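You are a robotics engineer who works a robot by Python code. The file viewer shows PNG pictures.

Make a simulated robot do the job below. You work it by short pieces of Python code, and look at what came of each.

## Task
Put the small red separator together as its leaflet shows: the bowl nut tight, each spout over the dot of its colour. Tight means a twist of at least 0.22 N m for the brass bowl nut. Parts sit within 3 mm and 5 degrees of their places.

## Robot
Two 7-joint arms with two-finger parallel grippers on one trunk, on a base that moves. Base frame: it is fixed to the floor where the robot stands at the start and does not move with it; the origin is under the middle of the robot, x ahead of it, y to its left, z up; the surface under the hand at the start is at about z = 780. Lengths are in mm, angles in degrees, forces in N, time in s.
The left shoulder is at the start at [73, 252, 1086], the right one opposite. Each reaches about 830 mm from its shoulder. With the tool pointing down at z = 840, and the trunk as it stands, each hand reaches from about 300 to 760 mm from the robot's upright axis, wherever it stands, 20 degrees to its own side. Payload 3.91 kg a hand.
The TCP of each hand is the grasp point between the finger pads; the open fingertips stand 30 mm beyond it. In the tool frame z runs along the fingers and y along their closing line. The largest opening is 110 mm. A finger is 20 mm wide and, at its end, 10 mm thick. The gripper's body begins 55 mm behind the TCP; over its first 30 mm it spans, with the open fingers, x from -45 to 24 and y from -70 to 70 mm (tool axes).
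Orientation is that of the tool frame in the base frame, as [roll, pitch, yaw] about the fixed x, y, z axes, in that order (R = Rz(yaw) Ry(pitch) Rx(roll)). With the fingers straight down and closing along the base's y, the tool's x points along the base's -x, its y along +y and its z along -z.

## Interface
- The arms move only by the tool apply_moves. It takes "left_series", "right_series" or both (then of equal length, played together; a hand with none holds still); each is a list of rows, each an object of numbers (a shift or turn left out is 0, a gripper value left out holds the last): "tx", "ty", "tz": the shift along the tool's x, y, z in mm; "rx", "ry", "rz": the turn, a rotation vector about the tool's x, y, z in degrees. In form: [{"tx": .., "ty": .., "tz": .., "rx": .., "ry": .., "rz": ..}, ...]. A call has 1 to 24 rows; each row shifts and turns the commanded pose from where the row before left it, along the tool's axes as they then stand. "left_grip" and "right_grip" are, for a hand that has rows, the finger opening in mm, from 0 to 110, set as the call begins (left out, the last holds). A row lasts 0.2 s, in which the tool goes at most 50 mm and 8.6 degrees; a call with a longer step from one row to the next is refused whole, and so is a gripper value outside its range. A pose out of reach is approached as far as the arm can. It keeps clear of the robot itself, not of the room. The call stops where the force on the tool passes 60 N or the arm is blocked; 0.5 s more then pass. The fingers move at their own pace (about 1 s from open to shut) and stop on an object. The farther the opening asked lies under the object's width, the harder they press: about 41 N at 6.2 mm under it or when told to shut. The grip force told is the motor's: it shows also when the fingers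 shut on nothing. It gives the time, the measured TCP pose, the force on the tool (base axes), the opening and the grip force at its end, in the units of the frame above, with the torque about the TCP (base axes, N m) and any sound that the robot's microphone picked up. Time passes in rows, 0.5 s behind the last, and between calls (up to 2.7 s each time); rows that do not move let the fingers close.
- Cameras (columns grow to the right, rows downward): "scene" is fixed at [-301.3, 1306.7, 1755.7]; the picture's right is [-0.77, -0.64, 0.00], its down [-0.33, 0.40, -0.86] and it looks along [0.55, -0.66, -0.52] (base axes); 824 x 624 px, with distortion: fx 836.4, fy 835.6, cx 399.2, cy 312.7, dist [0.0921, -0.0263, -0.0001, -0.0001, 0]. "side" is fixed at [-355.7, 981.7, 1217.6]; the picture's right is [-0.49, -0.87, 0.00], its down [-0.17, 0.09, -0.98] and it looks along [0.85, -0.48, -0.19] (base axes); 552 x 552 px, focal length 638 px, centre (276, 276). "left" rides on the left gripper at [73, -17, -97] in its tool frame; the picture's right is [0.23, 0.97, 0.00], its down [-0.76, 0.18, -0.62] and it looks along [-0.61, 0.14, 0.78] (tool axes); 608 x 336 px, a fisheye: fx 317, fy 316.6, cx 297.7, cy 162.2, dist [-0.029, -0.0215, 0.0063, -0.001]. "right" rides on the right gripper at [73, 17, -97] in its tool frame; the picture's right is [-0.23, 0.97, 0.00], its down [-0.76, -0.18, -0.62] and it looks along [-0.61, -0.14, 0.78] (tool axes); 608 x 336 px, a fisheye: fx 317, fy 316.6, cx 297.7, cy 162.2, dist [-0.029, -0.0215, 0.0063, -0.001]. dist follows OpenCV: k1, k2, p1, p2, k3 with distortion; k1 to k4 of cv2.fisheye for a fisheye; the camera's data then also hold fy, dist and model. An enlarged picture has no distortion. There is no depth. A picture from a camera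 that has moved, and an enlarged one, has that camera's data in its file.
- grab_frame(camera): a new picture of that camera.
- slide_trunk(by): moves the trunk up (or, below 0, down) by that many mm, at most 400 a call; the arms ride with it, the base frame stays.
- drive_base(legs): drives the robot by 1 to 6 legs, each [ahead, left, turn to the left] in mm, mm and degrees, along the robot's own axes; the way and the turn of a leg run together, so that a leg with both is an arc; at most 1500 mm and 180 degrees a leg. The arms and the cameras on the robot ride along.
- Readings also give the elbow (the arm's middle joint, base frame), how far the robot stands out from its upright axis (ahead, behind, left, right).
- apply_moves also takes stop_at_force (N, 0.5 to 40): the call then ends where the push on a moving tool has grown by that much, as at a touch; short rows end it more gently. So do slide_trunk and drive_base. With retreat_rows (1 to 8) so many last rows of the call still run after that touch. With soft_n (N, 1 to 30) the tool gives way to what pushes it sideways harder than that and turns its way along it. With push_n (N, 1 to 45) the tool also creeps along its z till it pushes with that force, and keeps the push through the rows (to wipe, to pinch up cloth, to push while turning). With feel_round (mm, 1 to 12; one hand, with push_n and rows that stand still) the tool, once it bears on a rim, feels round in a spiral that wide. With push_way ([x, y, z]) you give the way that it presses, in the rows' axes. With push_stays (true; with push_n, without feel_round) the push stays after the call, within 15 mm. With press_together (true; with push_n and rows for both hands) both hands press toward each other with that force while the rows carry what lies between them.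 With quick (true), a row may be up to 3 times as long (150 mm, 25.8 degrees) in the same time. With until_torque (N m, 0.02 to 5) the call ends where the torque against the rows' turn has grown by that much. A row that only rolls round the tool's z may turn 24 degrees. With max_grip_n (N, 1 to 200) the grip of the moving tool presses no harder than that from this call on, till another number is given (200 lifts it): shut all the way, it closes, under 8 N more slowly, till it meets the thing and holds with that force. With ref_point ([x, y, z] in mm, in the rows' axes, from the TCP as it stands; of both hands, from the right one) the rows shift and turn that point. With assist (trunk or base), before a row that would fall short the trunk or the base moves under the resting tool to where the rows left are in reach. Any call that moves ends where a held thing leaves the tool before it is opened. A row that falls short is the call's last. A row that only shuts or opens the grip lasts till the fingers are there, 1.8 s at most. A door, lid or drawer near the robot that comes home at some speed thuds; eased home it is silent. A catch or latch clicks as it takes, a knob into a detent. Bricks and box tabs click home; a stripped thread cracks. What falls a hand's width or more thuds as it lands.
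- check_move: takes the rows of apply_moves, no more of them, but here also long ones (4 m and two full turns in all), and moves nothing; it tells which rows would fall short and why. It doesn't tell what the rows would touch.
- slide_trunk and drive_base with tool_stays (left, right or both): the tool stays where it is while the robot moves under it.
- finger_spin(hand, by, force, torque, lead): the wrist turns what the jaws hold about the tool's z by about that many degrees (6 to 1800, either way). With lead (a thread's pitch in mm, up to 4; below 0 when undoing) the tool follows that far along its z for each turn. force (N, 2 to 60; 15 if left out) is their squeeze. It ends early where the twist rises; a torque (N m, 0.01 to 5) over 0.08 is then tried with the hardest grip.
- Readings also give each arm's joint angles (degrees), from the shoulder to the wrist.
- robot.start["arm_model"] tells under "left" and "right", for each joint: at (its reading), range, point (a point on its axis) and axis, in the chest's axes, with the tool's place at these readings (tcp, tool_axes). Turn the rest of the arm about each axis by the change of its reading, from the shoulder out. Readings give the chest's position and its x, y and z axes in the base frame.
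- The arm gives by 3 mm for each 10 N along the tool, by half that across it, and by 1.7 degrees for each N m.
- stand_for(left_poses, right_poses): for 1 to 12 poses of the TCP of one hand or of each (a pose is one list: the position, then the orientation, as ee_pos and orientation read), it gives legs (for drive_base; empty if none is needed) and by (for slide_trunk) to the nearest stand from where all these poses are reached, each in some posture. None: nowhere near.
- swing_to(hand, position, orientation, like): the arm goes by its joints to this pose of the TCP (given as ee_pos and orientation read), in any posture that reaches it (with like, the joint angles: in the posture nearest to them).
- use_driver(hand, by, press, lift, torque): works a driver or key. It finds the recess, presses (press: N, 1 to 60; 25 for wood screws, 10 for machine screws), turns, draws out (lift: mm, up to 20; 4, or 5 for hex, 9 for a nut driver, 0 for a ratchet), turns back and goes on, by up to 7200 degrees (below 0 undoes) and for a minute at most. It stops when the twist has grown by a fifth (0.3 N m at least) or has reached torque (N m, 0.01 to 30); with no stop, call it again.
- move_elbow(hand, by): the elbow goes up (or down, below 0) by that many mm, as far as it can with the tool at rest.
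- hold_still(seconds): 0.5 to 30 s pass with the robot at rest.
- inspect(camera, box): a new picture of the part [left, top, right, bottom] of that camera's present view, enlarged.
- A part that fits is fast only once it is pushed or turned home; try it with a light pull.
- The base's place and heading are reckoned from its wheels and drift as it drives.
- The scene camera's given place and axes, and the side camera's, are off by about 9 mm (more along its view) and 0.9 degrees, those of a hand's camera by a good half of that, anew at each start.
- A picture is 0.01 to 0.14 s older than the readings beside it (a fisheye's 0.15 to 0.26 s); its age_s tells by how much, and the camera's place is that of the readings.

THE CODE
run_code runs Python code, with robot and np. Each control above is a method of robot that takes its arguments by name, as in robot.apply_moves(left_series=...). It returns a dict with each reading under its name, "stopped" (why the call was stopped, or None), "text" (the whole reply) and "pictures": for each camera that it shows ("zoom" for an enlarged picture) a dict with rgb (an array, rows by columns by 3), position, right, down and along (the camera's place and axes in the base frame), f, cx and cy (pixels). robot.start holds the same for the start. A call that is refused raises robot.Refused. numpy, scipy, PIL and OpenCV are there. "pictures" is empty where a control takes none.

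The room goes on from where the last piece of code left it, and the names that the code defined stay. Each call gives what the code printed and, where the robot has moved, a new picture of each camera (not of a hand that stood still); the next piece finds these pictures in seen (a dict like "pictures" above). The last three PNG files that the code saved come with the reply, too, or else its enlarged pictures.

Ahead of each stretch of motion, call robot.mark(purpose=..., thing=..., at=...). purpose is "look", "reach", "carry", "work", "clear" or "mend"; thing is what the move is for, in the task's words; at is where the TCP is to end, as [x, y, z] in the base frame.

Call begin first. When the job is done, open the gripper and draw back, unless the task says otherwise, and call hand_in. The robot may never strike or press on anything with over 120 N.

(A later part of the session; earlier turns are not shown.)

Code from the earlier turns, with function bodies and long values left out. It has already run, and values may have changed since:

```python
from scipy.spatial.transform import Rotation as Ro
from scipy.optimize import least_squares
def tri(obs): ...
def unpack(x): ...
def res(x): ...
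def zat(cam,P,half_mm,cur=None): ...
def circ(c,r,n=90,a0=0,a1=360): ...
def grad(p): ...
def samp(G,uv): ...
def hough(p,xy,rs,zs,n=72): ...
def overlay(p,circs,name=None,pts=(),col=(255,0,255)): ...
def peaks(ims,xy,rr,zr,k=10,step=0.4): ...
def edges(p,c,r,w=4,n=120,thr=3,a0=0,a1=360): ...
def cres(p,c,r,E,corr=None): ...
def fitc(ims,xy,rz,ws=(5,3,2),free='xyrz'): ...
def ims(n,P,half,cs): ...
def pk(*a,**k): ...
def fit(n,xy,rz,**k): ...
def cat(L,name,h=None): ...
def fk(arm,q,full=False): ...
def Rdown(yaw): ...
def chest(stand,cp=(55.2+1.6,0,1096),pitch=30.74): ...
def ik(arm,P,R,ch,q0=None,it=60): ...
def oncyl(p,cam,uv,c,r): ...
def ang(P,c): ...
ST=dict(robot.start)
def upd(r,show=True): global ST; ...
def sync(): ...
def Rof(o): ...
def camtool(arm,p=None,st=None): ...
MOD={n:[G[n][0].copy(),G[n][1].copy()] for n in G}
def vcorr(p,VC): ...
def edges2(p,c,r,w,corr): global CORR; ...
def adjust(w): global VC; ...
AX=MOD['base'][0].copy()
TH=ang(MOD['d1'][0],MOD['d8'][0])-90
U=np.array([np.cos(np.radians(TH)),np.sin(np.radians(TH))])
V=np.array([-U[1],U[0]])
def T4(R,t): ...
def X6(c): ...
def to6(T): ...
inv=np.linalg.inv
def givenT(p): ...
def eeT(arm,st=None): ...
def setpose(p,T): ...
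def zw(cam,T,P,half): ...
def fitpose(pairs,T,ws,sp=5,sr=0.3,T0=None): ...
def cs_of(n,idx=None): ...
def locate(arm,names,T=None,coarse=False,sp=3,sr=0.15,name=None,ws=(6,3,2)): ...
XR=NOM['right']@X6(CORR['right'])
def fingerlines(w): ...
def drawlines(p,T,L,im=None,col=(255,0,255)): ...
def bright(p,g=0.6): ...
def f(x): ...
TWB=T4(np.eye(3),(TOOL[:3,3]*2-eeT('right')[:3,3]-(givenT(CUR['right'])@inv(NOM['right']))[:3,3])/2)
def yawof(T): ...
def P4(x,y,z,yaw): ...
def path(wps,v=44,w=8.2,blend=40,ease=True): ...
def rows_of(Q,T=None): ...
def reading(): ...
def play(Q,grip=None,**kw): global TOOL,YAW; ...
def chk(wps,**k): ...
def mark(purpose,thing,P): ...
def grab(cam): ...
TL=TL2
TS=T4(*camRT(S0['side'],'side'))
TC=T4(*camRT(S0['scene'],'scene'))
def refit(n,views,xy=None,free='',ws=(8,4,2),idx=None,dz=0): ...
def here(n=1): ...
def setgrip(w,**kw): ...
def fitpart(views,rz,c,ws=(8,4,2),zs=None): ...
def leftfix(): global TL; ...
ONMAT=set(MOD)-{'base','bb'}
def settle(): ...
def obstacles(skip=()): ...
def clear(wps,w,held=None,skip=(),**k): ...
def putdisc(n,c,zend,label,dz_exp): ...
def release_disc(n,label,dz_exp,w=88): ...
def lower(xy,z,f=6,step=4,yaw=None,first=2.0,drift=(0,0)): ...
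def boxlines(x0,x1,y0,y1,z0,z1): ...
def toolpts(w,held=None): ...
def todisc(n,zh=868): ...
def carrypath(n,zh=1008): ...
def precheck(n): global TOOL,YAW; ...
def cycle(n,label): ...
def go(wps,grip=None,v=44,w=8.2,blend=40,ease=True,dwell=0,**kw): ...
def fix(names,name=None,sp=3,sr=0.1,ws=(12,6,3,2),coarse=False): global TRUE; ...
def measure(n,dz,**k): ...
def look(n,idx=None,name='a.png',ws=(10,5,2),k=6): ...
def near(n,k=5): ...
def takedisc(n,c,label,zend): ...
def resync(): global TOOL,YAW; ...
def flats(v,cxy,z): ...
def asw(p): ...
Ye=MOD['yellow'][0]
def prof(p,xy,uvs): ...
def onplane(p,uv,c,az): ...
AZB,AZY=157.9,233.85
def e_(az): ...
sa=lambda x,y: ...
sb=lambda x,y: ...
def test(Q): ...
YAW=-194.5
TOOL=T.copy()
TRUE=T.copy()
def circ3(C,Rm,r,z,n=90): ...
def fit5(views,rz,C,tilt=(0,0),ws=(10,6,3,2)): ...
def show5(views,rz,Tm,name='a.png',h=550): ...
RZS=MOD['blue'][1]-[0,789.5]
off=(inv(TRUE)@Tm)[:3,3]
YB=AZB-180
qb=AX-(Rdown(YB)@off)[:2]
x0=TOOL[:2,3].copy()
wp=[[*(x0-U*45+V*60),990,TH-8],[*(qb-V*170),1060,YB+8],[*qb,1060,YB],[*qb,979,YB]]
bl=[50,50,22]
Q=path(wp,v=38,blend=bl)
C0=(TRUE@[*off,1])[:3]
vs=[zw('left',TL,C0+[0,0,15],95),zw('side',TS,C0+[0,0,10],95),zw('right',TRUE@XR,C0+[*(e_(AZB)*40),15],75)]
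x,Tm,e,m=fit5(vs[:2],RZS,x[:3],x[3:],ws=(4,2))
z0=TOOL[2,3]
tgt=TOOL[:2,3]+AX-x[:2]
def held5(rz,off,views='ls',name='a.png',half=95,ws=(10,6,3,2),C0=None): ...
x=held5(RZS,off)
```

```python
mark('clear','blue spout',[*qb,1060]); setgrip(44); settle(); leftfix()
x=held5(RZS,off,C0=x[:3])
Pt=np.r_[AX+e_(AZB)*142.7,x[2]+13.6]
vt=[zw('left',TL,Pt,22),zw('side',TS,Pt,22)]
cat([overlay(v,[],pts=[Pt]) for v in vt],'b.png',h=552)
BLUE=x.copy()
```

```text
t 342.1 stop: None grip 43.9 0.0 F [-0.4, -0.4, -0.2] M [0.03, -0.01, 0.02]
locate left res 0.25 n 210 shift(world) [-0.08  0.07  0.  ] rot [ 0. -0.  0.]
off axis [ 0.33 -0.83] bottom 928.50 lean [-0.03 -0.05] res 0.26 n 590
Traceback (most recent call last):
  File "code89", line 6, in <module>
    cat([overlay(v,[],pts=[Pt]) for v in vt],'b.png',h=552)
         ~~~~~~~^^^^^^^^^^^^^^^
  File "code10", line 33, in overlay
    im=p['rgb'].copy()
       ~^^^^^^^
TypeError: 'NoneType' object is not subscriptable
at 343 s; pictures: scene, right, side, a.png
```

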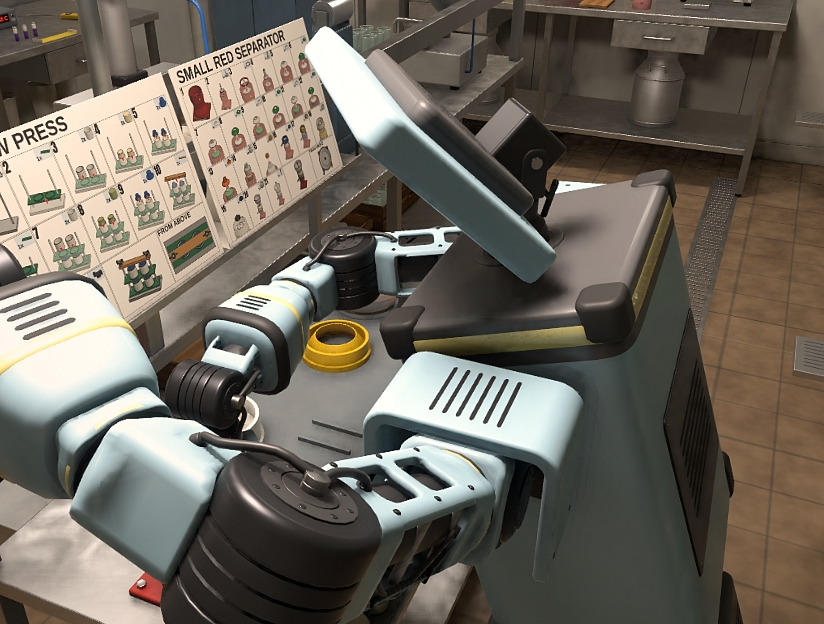

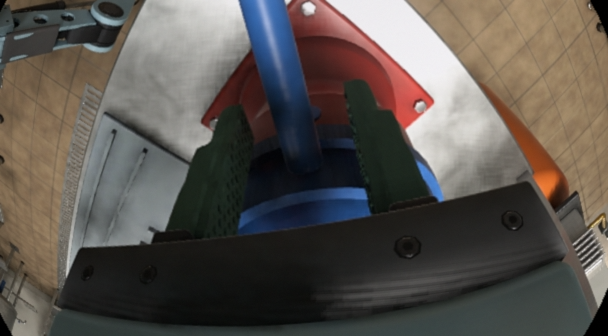

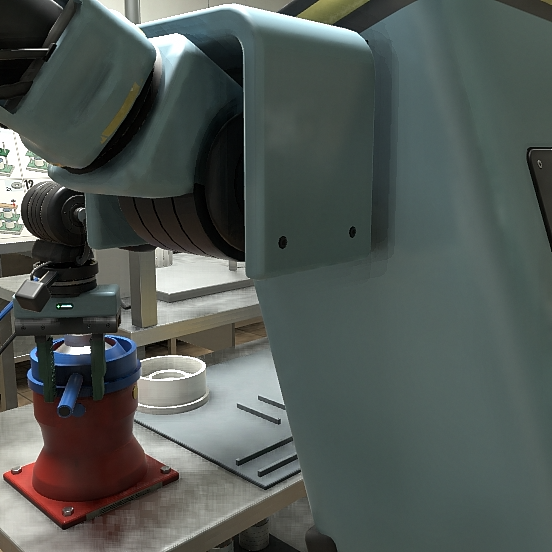

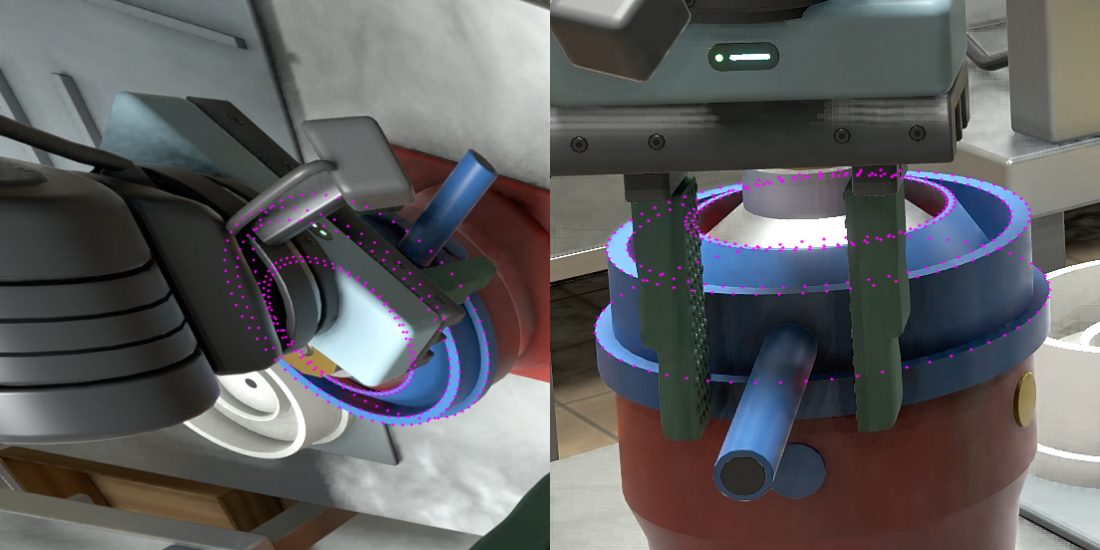

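```python
BLUE=x.copy()
sv=zw('side',TS,[*BLUE[:2],BLUE[2]+RZS[:,1].mean()*0.6],95)
P=oncyl(sv,'w',((742-550)*552/550,475*552/550),BLUE[:2],142.7); print('blue pipe',ang(P,BLUE[:2]),'dot',AZB,P[2]-BLUE[2])
TOOL[:3,3]=BLUE[:3]-Rdown(YB)@off
STACK=[(72,940.5),(66,966.5),(42,973),(23,991.5),(19,1008)]
PHI=102.3; YY=PHI-90; RG_=52.1; py=Ye+e_(PHI)*RG_
x0=TOOL[:2,3].copy(); d=py-x0; d/=np.linalg.norm(d)
wp=[[*x0,1058,YAW],[*(x0+d*200),1062,YAW+10],[*py,935,YY],[*py,888,YY]]; bl=[22,70,30]
clear(wp+[[*py,842,YY]],44,skip=('yellow',),blend=bl+[5])
Q=path(wp,blend=bl); print(len(Q),robot.check_move(right_series=rows_of(Q)[0])['text'])
```

```text
blue pipe 157.92994855884803 dot 157.9 11.122319108654665
rows 20 clearance {'sep': 2.5}
19 every row is in reach
at 343 s; pictures: scene, side, 823_zoom.png
```

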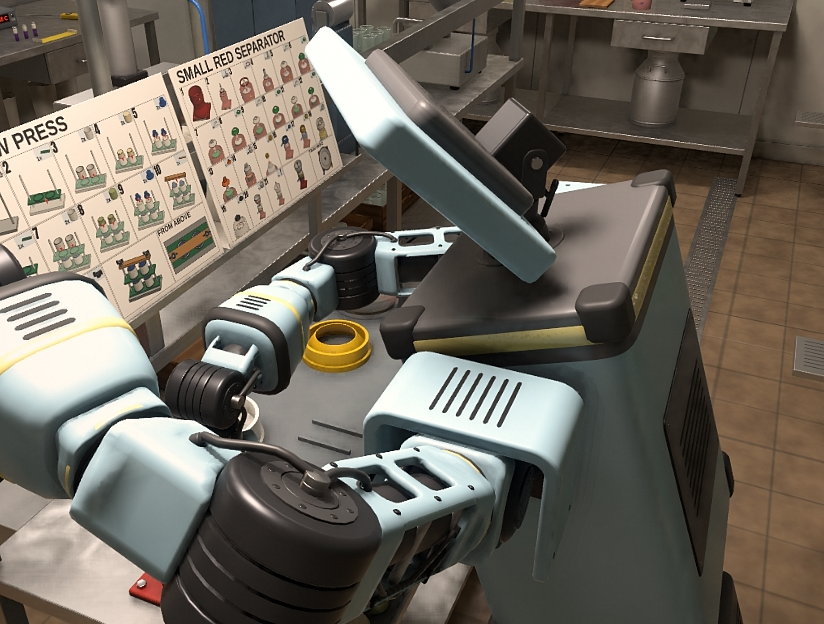

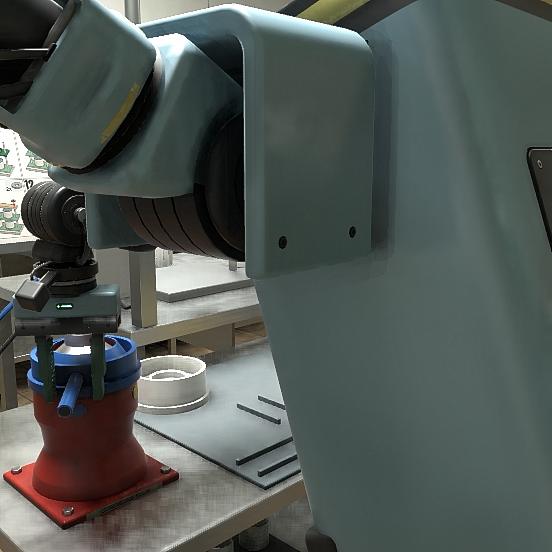

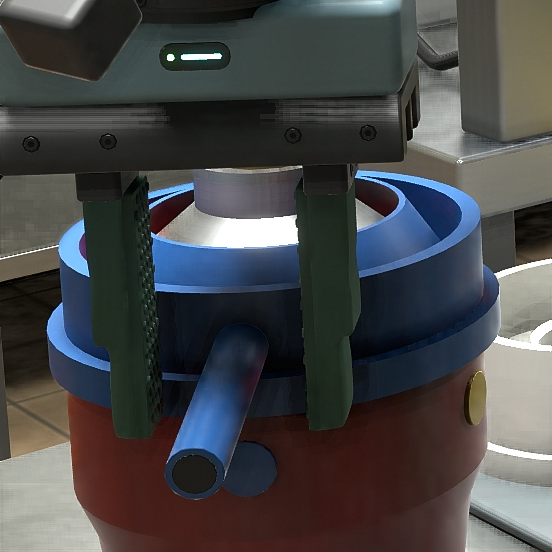

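```python
wp[0]=[*(x0+e_(AZB)*4),1056,YAW]
mark('reach','yellow spout',[*py,842])
r=go(wp,blend=bl,dwell=3)
T=fix(['yellow','chamber','tank','float','plug'],sr=0.3)
v=zw('right',TRUE@XR,[*Ye,820],100); o=fitpart([v],MOD['yellow'][1],[*Ye,0],(8,4,2),zs=1); print(o[0][:2]-Ye,o[1:],np.degrees(TRUE[:2,2]),ST['right_orientation'])
overlay(bright(v,0.8),cs_of('yellow'),'a.png',pts=[[*(Ye+e_(12.3)*128.5),800.2]])
sc=zw('scene',TC,[*(Ye+e_(12.3)*70),805],70); overlay(sc,cs_of('yellow'),'b.png',pts=[[*(Ye+e_(12.3)*128.5),800.2]]);
```

```text
t 347.1 stop: None | at [697.16 349.84 889.58] yaw 12.2 | off plan [1.04 1.55 1.58] | F [1.5, 0.4, -1.1] M [-0.05, 0.02, -0.01] grip 43.9 0.2
    ["right joints allow a turn about the tool's z of: [320.0, -20.0]"]
locate right res 0.26 n 492 shift(world) [2.66 1.73 1.56] rot [-0.19 -0.28 -0.33]
  tool [699.07 349.41 889.8 ] vs plan [2.96 1.13 1.8 ] yaw 12.38
[-0.02 -0.  ] (0.2437678746203188, 337) [ 0.19 -0.43] [-179.6, 0.2, -167.8]
at 347 s; pictures: scene, right, side, a.png, b.png
```

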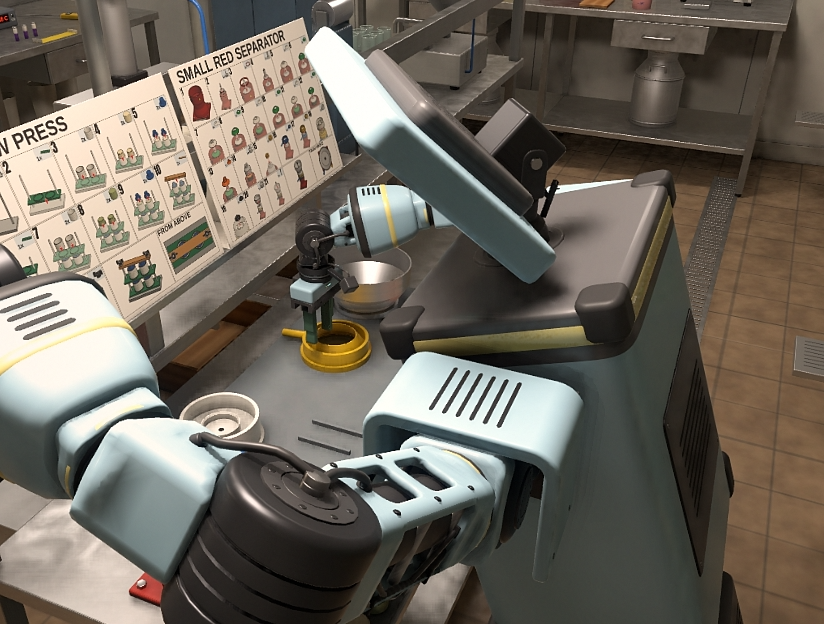

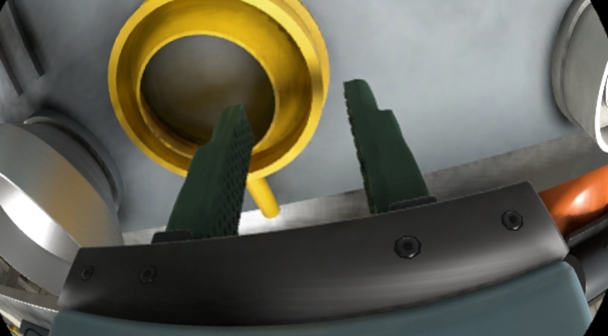

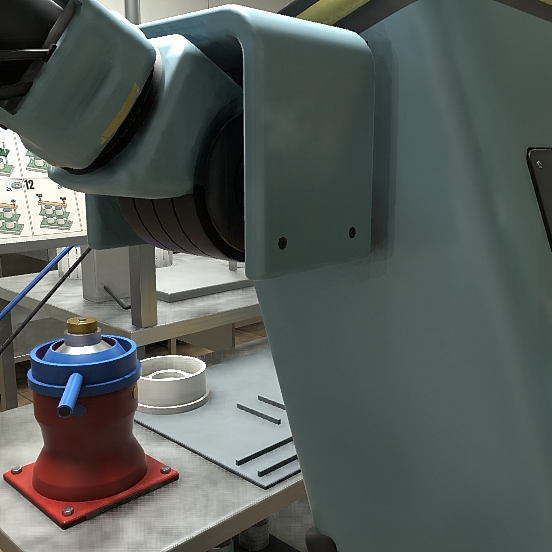

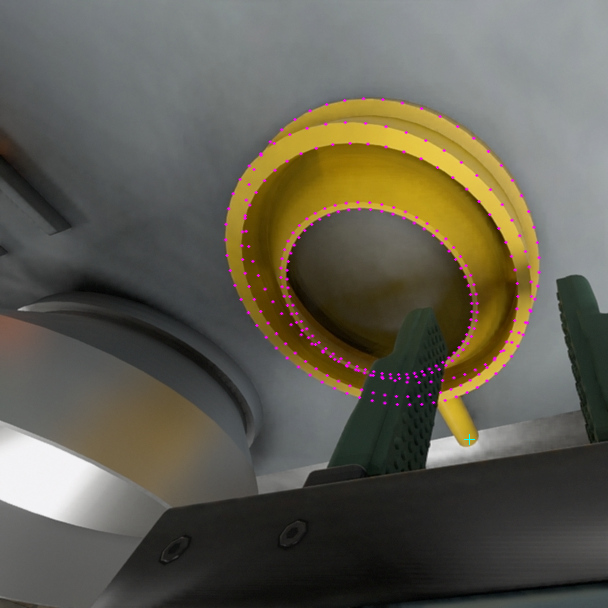

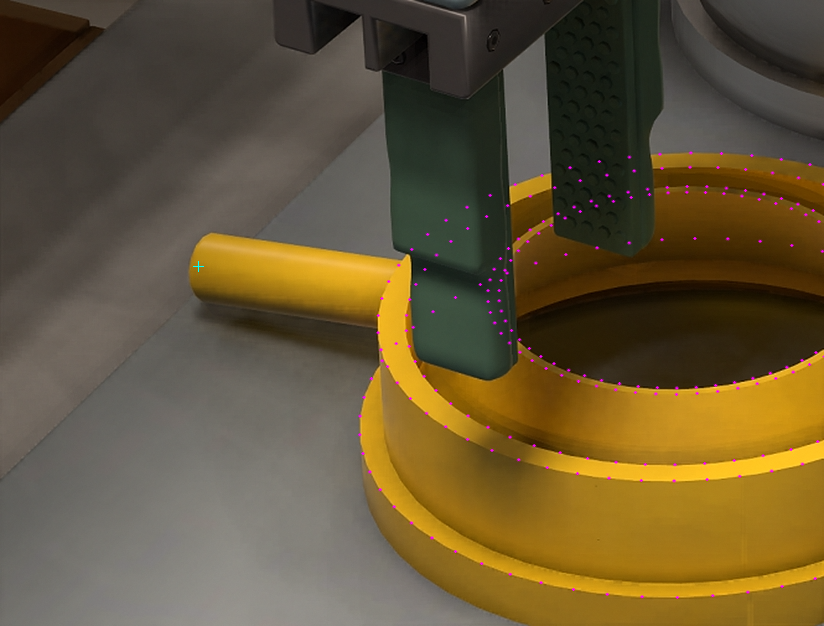

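```python
TOOL=TRUE.copy()
go([[*py,876,YY],[*py,842,YY]],grip=40,v=20,blend=5)
setgrip(0,max_grip_n=22)
assert 22<ST['right_grip_width']<31
ONMAT.discard('yellow')
YQ=YY+AZY-360-12.3; qy=AX+e_(YQ+90)*RG_
mark('carry','yellow spout',[*qy,1011])
x0=TOOL[:2,3].copy()
r=go([[*x0,875,YY],[*(x0-U*8+V*22),915,YY-6]],v=25,blend=15,dwell=3)
T=fix(['chamber','tank','float','plug'],sr=0.2)
C0=(TRUE@[0,-RG_,52.5,1])[:3]; print(C0)
vs=[zw('scene',TC,C0+[0,0,25],95),zw('right',TRUE@XR,C0+[0,0,35],95)]
x,Tm,e,m=fit5(vs,RZS,C0); off=(inv(TRUE)@Tm)[:3,3]; print(x,e,m,'in tool',off,'tool tilt',np.degrees(TRUE[:2,2])); show5(vs,RZS,Tm)
```

```text
t 348.5 stop: None | at [694.16 349.14 843.28] yaw 12.3 | off plan [-1.96  0.85  1.28] | F [-0.6, -0.5, 0.5] M [0.02, 0.01, 0.02] grip 40.1 0.0
    ["right joints allow a turn about the tool's z of: [320.0, -20.0]"]
t 350.0 stop: None grip 27.9 19.2 F [0.1, 0.6, 0.1] M [0.02, -0.06, -0.01]
t 351.9 stop: None | at [680.26 367.24 916.78] yaw 6.4 | off plan [-2.06  0.04  1.78] | F [0.7, -0.2, -0.5] M [0.06, 0.03, -0.01] grip 27.8 19.9
    ["right joints allow a turn about the tool's z of: [310.0, -30.0]"]
locate right res 0.25 n 299 shift(world) [-1.45  0.15  1.6 ] rot [0.11 0.26 0.24]
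  tool [680.76 367.91 916.47] vs plan [-1.55  0.71  1.47] yaw 6.28
[686.4  316.46 863.63]
[686.18 317.46 863.99   0.1    0.4 ] 0.48467267669528113 653 in tool [  0.11 -51.07  52.15] tool tilt [-0.06  0.37]
at 352 s; pictures: scene, right, side, a.png
```

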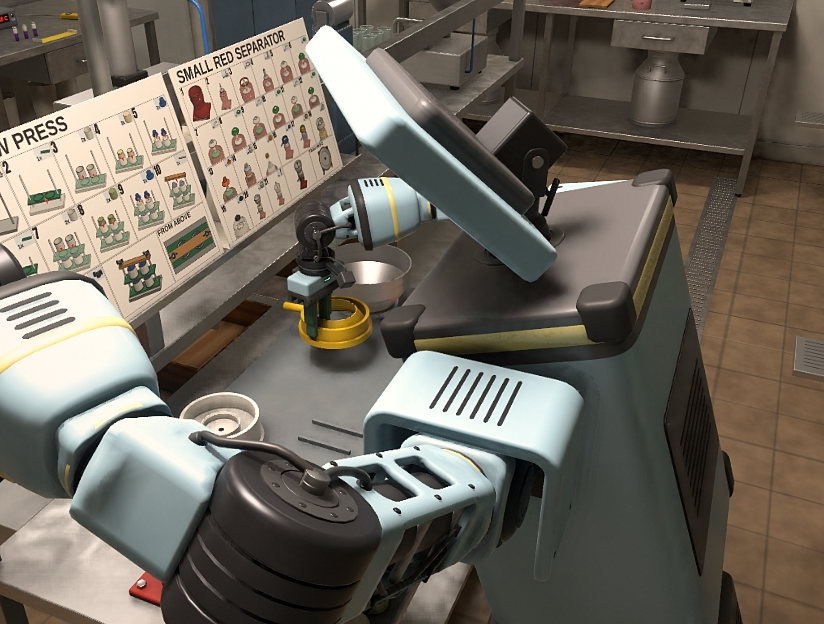

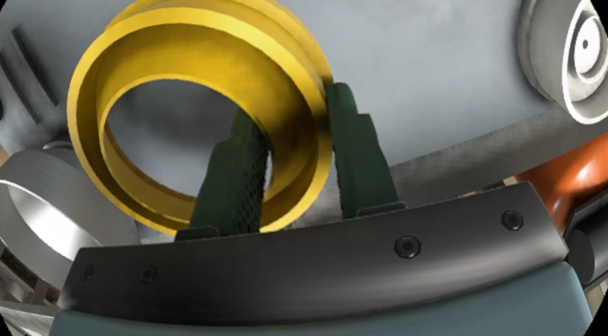

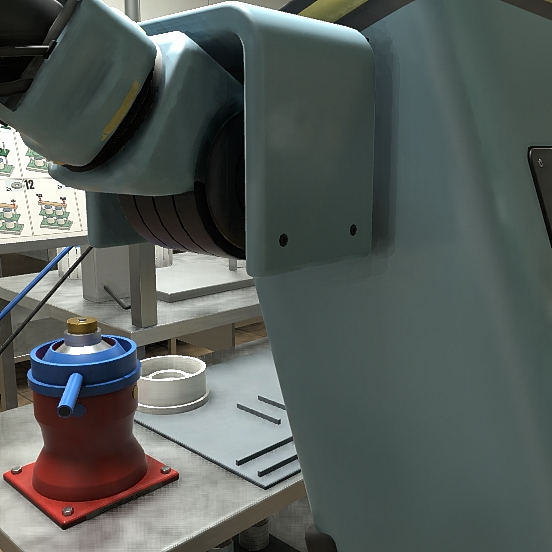

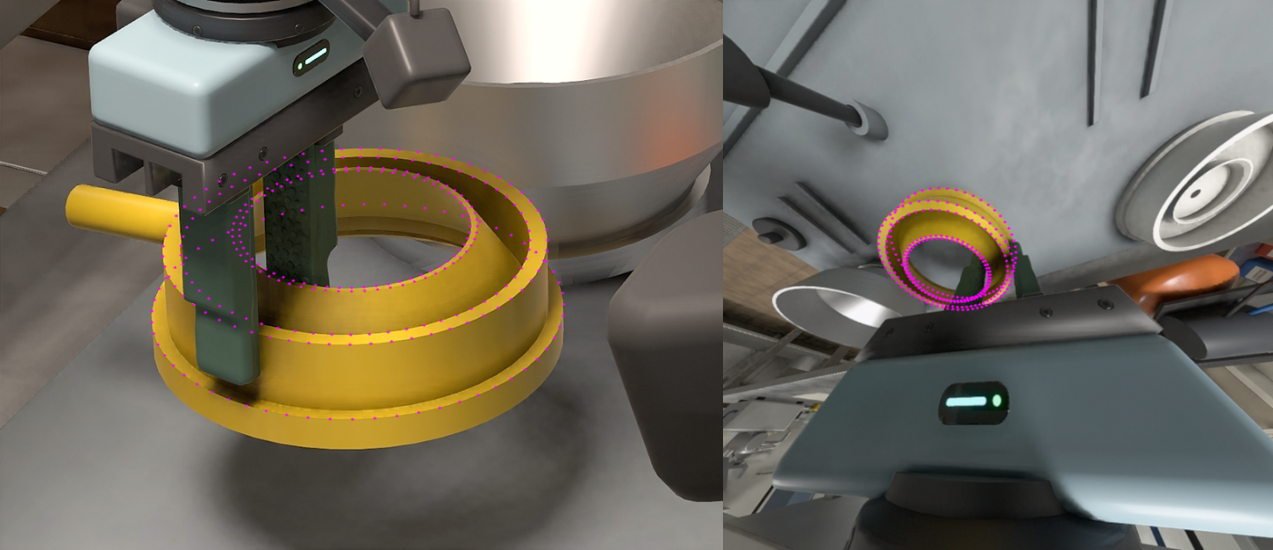

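```python
qy=AX-(Rdown(YQ)@off)[:2]; x0=TOOL[:2,3].copy(); y0=YAW; d=qy-x0; d/=np.linalg.norm(d)
wp=[[*(x0+d*110),1010,y0-35],[*(qy-d*150),1082,YQ+35],[*qy,1082,YQ],[*qy,1029,YQ]]; bl=[50,50,22]
_tp=toolpts
def toolpts(w,held=None): return np.vstack([_tp(w,held),[(-s,-51,48) for s in range(70,135,8)]])
clear(wp[:-1],28,held=(0,-51,71.3,52.2),blend=bl[:-1],v=38); toolpts=_tp
Q=path(wp,v=38,blend=bl); print(len(Q),robot.check_move(right_series=rows_of(Q)[0])['text'])
r=go(wp,blend=bl,v=38,dwell=3); settle()
MOD['blueS']=[BLUE[:2].copy(),np.array([(71.2,BLUE[2]+11.8)])]
def leftfix(names=('chamber',)):
    global TL
    grab('left'); TL=locate('left',list(names),T=TL,sp=0.4,sr=0.03,ws=(4,2))
leftfix(['chamber','blueS'])
x=held5(RZS,off)
```

```text
rows 19 clearance {'sep': 21.8}
20 every row is in reach
t 356.6 stop: None | at [ 499.46  779.14 1030.38] yaw -126.0 | off plan [ 1.   -1.08  1.38] | F [0.0, 0.1, -2.6] M [-0.05, -0.06, -0.03] grip 27.8 19.1
    ["right joints allow a turn about the tool's z of: [130.0, -210.0]"]
locate left res 0.27 n 126 shift(world) [ 0.08 -0.01  0.01] rot [-0.  0. -0.]
off axis [-1.28 -1.88] bottom 977.75 lean [ 1.12 -0.28] res 0.24 n 839
at 357 s; pictures: scene, right, side, a.png
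```

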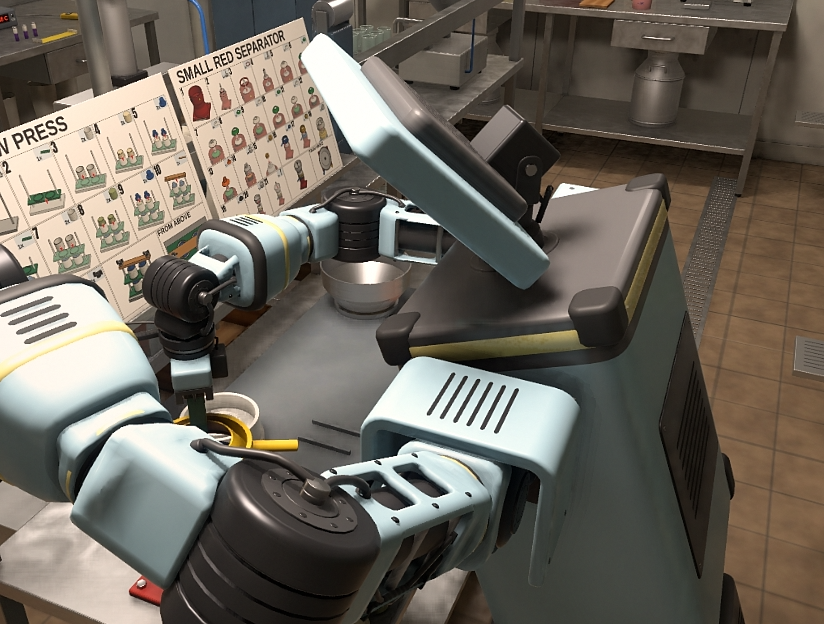

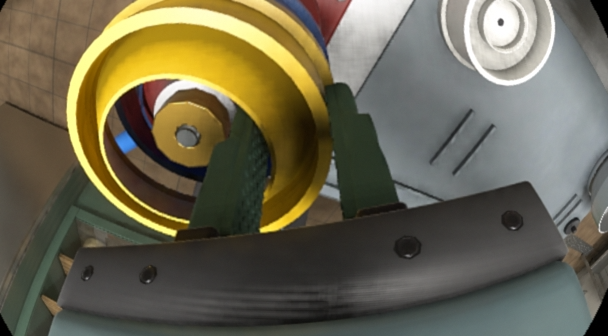

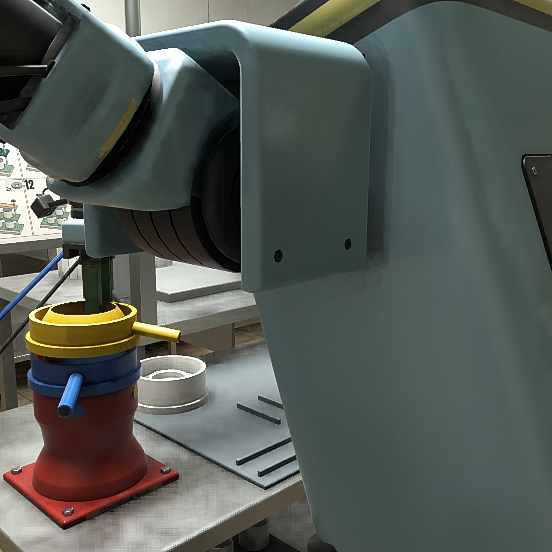

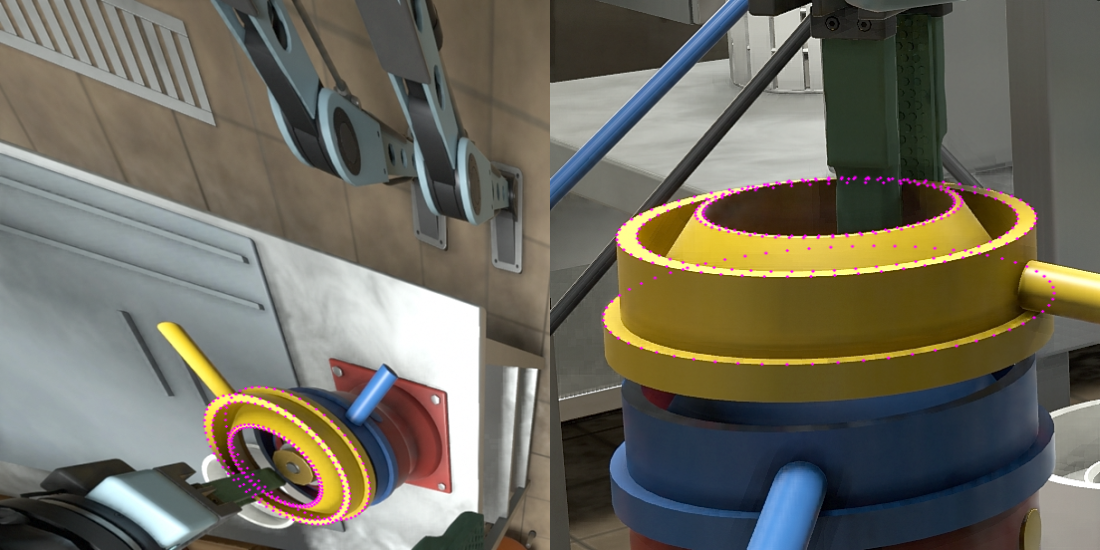

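```python
def pipe_az(C,lean,az0,L,zt,name='b.png',views='sc'):
    Tm=T4(Ro.from_rotvec(np.radians([lean[0],lean[1],0])).as_matrix(),C)
    Pt=(Tm@[*(e_(az0)*L),zt,1])[:3]; Pr=(Tm@[*(e_(az0)*70),21.5,1])[:3]
    vt=[zw({'l':'left','s':'side','c':'scene'}[k],{'l':TL,'s':TS,'c':TC}[k],Pt*0.6+Pr*0.4,45) for k in views]
    vt=[v for v in vt if v is not None]
    cat([overlay(bright(v,0.8),[],pts=[Pt,Pr]+[(Tm@[*(e_(az0+a)*L),zt,1])[:3] for a in(-2,2)]) for v in vt],name,h=552); return vt
vt=pipe_az(x[:3],x[3:],AZY,128.5,10.7,views='scl')
```

```text
at 357 s; pictures: b.png
```

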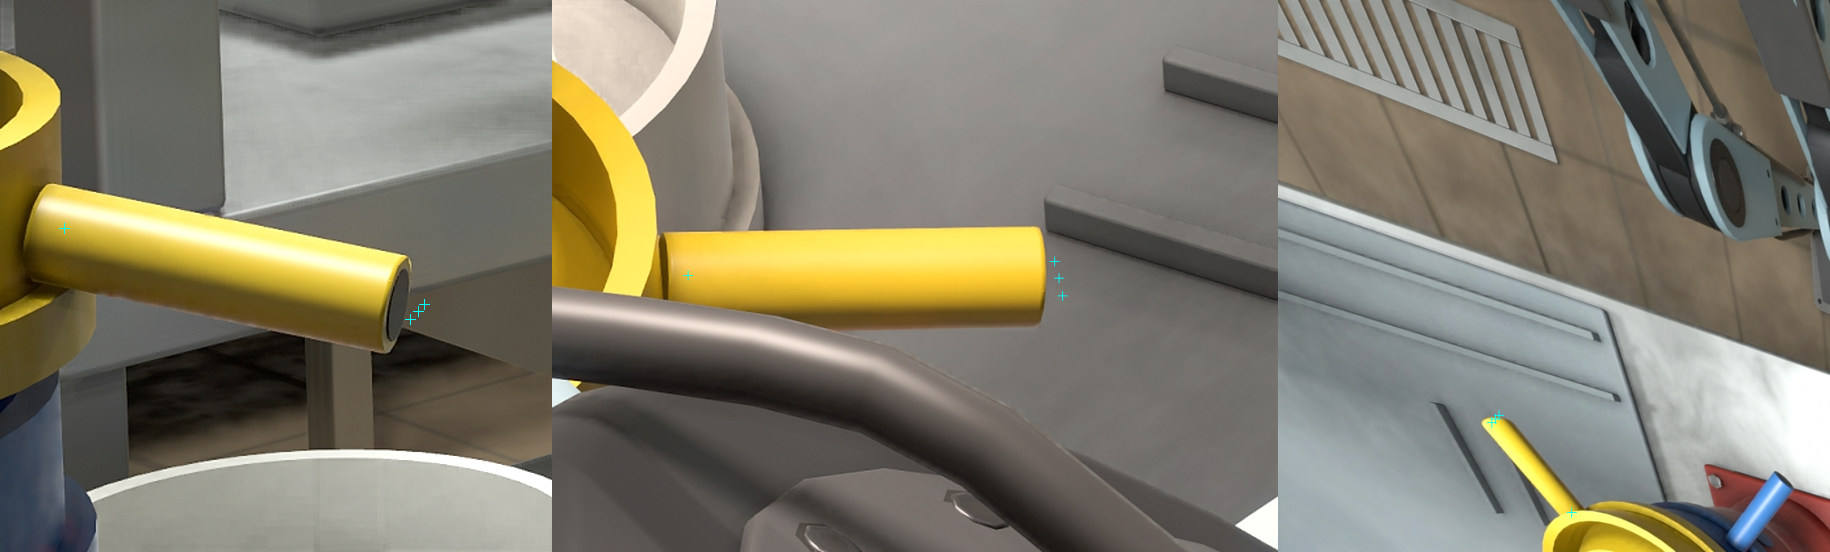

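```python
def rowsT(Ts):
    T=TOOL; rows=[]
    for Tn in Ts:
        d=to6(inv(T)@Tn); rows.append(dict(zip(['tx','ty','tz','rx','ry','rz'],[round(float(x),3) for x in d]))); T=Tn
    return rows
def playT(Ts,**kw):
    global TOOL
    r=upd(robot.apply_moves(right_series=rowsT(Ts),**kw),False); A=TWB@eeT('right'); T=Ts[-1]
    print('t %.1f'%r['t'],'stop:',r['stopped'],'| at',A[:3,3],'off plan',A[:3,3]-T[:3,3],'| F',r['right_wrist_force'],'M',r['right_moment'],'grip',r['right_grip_width'],r['right_grip_force'])
    extra=[l for l in r['text'].split('\n') if not any(l.startswith(k) for k in('t:','left_','right','trunk','robot x','stands','chest','stopped'))]
    if extra: print('   ',extra)
    TOOL=T.copy()
    if r['stopped']: TOOL[2,3]=A[2,3]
    return r
def setdown(x,xy,zb,off,f=4,step=2,first=1.5,dyaw=0):
    """x: measured origin and lean of the held part; square it up over xy, then lower its bottom to zb"""
    TOOL[:3,3]=x[:3]-TOOL[:3,:3]@off
    Rc=Ro.from_euler('z',dyaw,degrees=True).as_matrix()@Ro.from_rotvec(np.radians([x[3],x[4],0])).as_matrix().T
    R=Rc@TOOL[:3,:3]; n=max(2,int(np.ceil((x[2]-first-zb)/step)))
    Ts=[T4(R,np.r_[xy,z]-R@off) for z in np.linspace(x[2]-first,zb,n+1)]
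    return playT(Ts,stop_at_force=f)
r=setdown(x,AX+[0.15,-0.35],955.5,off)
settle(); leftfix(['chamber','blueS'])
x=held5(RZS,off)
```

```text
t 360.2 stop: stopped in row 12 (right hand): the force on the tool changed by as much as was asked; the commanded pose now lies on the row's line, as far along as the tool got | at [ 500.36  780.94 1011.88] off plan [1.5  0.05 3.85] | F [1.3, -0.5, -0.4] M [-0.03, -0.06, 0.0] grip 27.8 19.2
locate left res 0.27 n 112 shift(world) [ 0.02 -0.    0.01] rot [-0. -0. -0.]
off axis [-0.25  0.06] bottom 958.78 lean [0.06 0.11] res 0.25 n 846
at 361 s; pictures: scene, right, side, a.png
```

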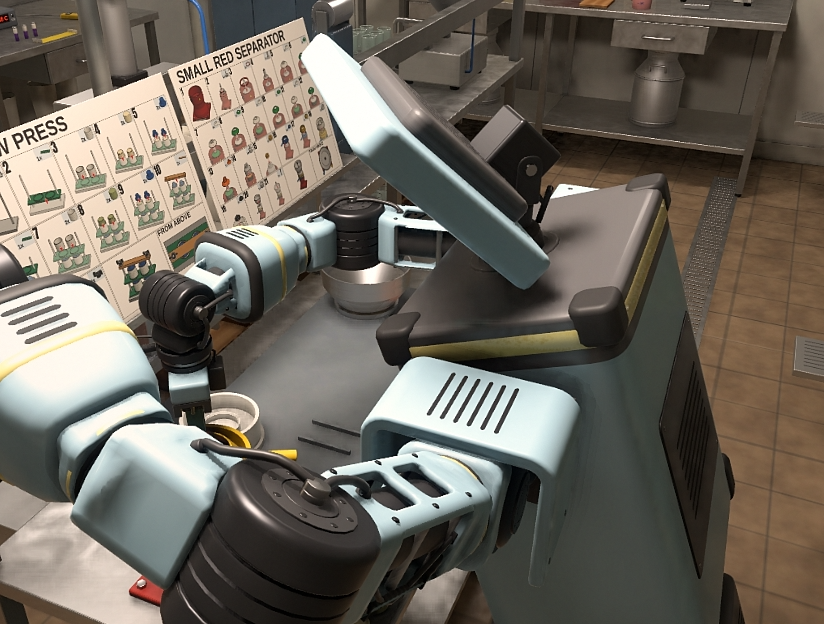

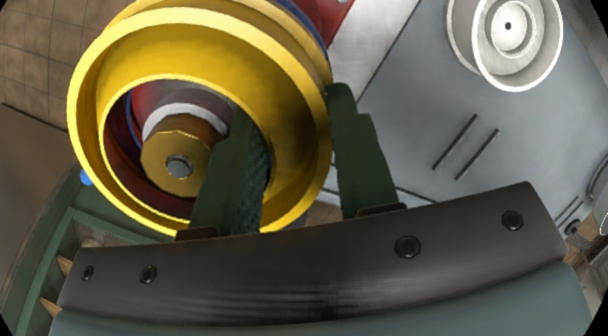

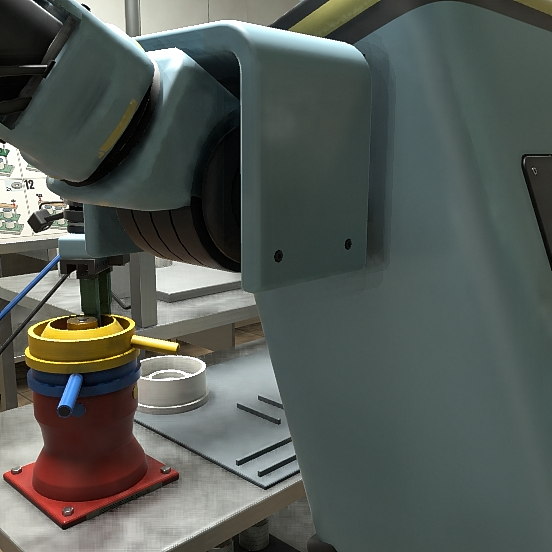

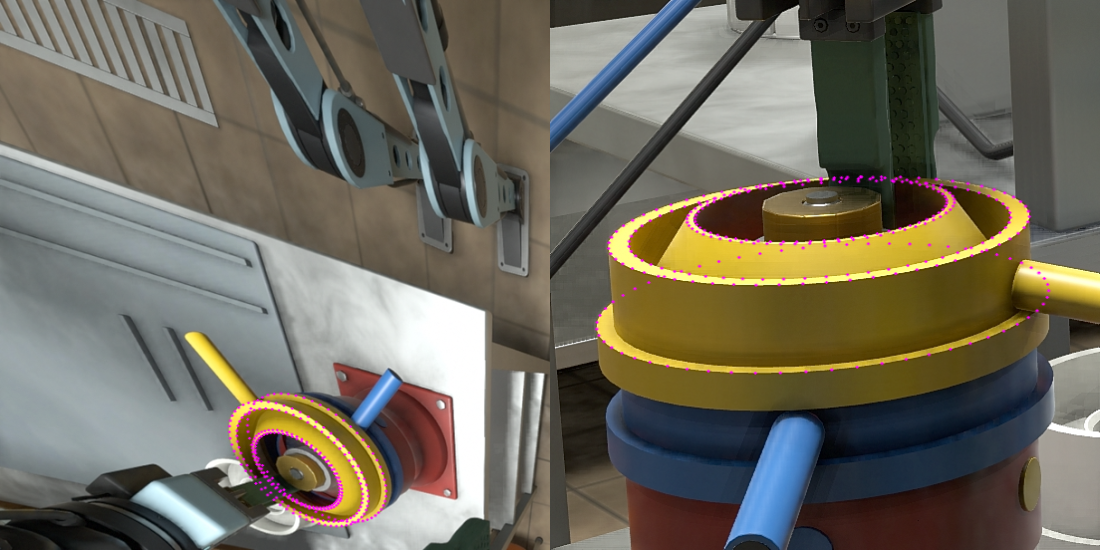

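```python
mark('clear','yellow spout',[TOOL[0,3],TOOL[1,3],1075])
setgrip(32,max_grip_n=200); settle()
grab('left'); grab('side')
x2=held5(RZS,off,C0=x[:3])
```

```text
t 361.3 stop: None grip 31.9 0.1 F [-0.1, 0.0, 0.5] M [0.0, -0.01, 0.0]
off axis [-0.11  0.03] bottom 958.60 lean [-0.04 -0.03] res 0.24 n 843
at 362 s; pictures: scene, right, side, a.png
```

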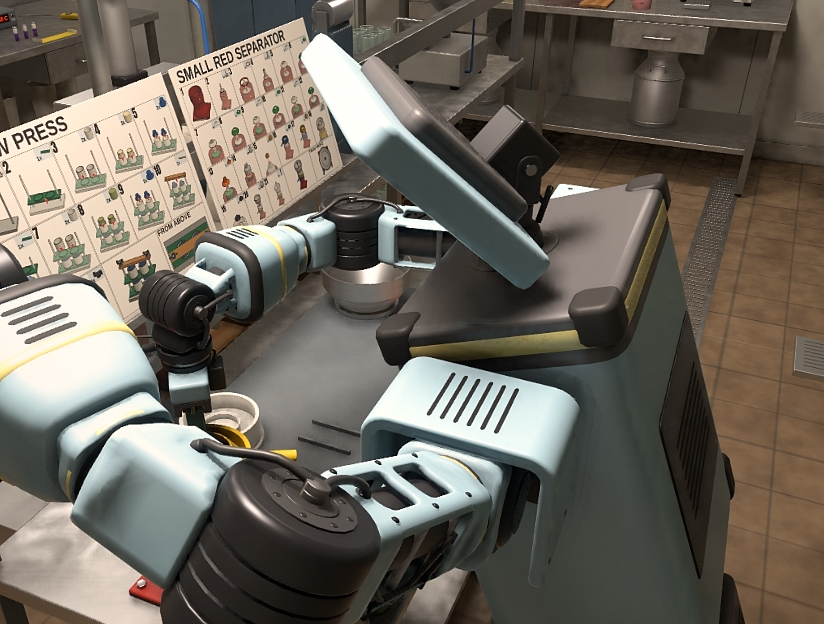

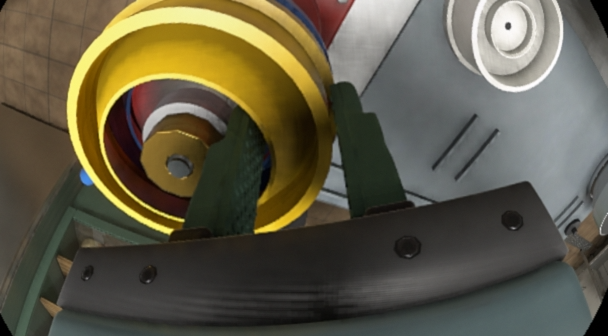

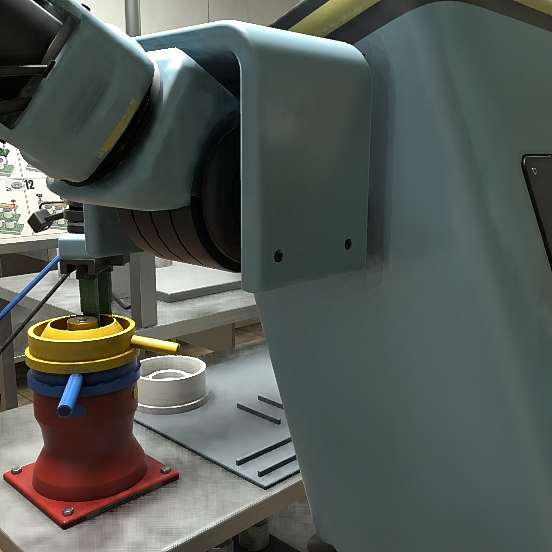

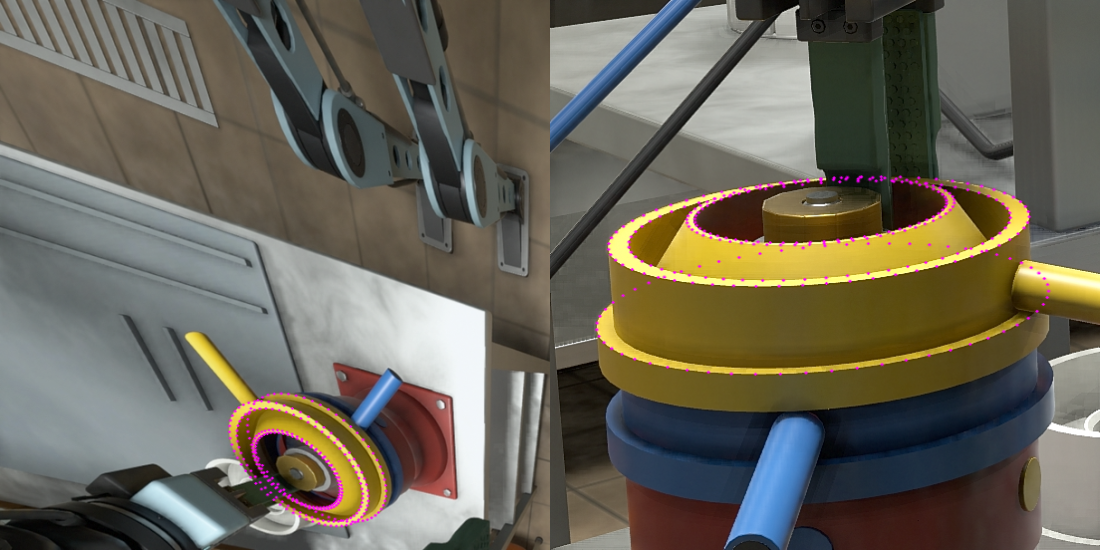

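```python
YEL=x2.copy()
TOOL[:3,3]=x[:3]-TOOL[:3,:3]@off
MOD['yellowS']=[x2[:2].copy(),RZS+[0,x2[2]]]
print(RZS, MOD.keys())
STACK=[(72,970.6),(66,996.5),(45,1002),(19,1008)]
a=TH+180 if TH<90 else None
print(TH,a)
CH=MOD['chamber'][0]; G=CH+62.9*e_(a); yw=a-180-90
p0=TOOL[:3,3]
wps=[[p0[0],p0[1],1068,YAW],[*(p0[:2]+0.4*(G-p0[:2])),1050,YAW+0.4*(yw-YAW)],[*G,905,yw]]
clear(wps,32,blend=22); chk(wps,blend=22)
print(np.round(path(wps,blend=22),1))
print(test([[*G,905,yw],[*G,852,yw],[*G,1060,yw],[*(AX+62.9*e_(a)),1090,yw],[*(AX+62.9*e_(a)),1050,yw]]))
```

```text
[[39.5 43.8]
 [41.9 43.8]
 [59.8 37.8]
 [65.9 37.8]
 [71.2 11.8]] dict_keys(['base', 'bb', 'ring', 'd1', 'd2', 'd3', 'd4', 'd5', 'd6', 'd7', 'd8', 'nut', 'hood', 'orange', 'float', 'chamber', 'blue', 'yellow', 'tank', 'dist', 'plug', 'seat', 'hoodS', 'blueS', 'yellowS'])
16.127498085597622 196.1274980855976
rows 11 clearance {'sep': -20.5}
every row is in reach
[[ 498.5  781.3 1026.9 -126.1]
 [ 499.3  779.9 1056.  -125.7]
 [ 513.4  756.7 1061.6 -118.7]
 [ 528.   732.6 1055.3 -111.4]
 [ 542.6  708.5 1042.8 -104.2]
 [ 556.   686.3 1014.2  -97.5]
 [ 569.   664.9  984.3  -91. ]
 [ 581.9  643.5  954.3  -84.5]
 [ 593.   625.2  928.9  -79. ]
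 [ 600.1  613.5  912.5  -75.5]
 [ 603.4  608.1  905.   -73.9]]
every row is in reach
at 362 s; pictures: scene, side
```

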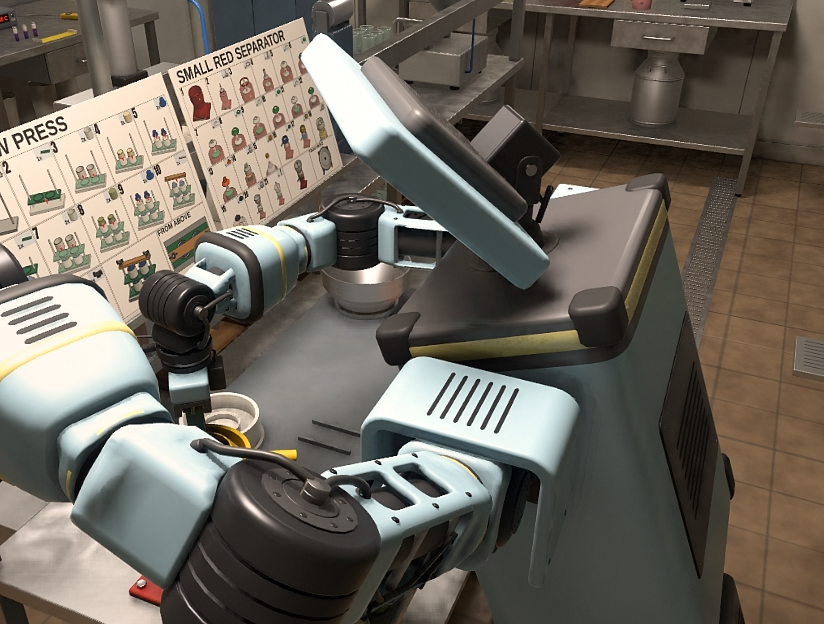

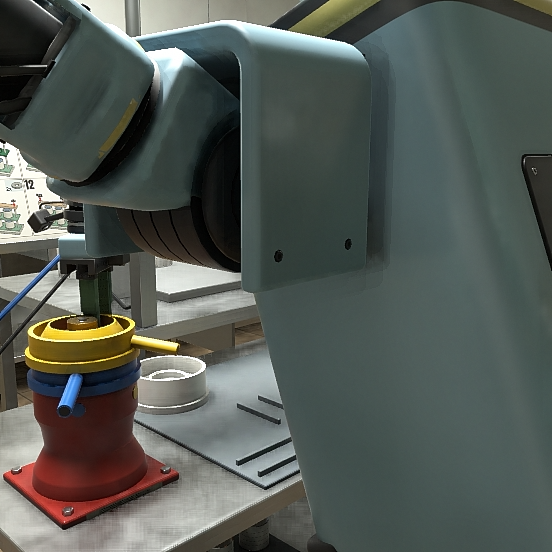

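```python
Q=path(wps,blend=22)
Q=np.vstack([[*p0[:2],1017,YAW],[*p0[:2],1030,YAW],Q[1:],Q[-1:],Q[-1:],Q[-1:]])
mark('reach','float chamber',[*G,852])
play(Q)
c,e,m=look('chamber')
```

```text
t 364.9 stop: None | at [604.96 608.24 903.88] yaw -74.1 | off plan [ 1.59  0.14 -1.12] | F [0.5, -0.1, -0.5] M [0.01, 0.0, 0.02] grip 31.9 0.1
    ["right joints allow a turn about the tool's z of: [200.0, -140.0]"]
locate right res 0.25 n 272 shift(world) [ 2.39 -0.39 -1.11] rot [ 0.02  0.   -0.  ]
  tool [605.76 607.73 903.87] vs plan [ 2.39 -0.37 -1.13] yaw -73.87
chamber at [663.76 625.64] moved [-0.04  0.07] res 0.24 n 340
at 365 s; pictures: scene, right, side, a.png
```

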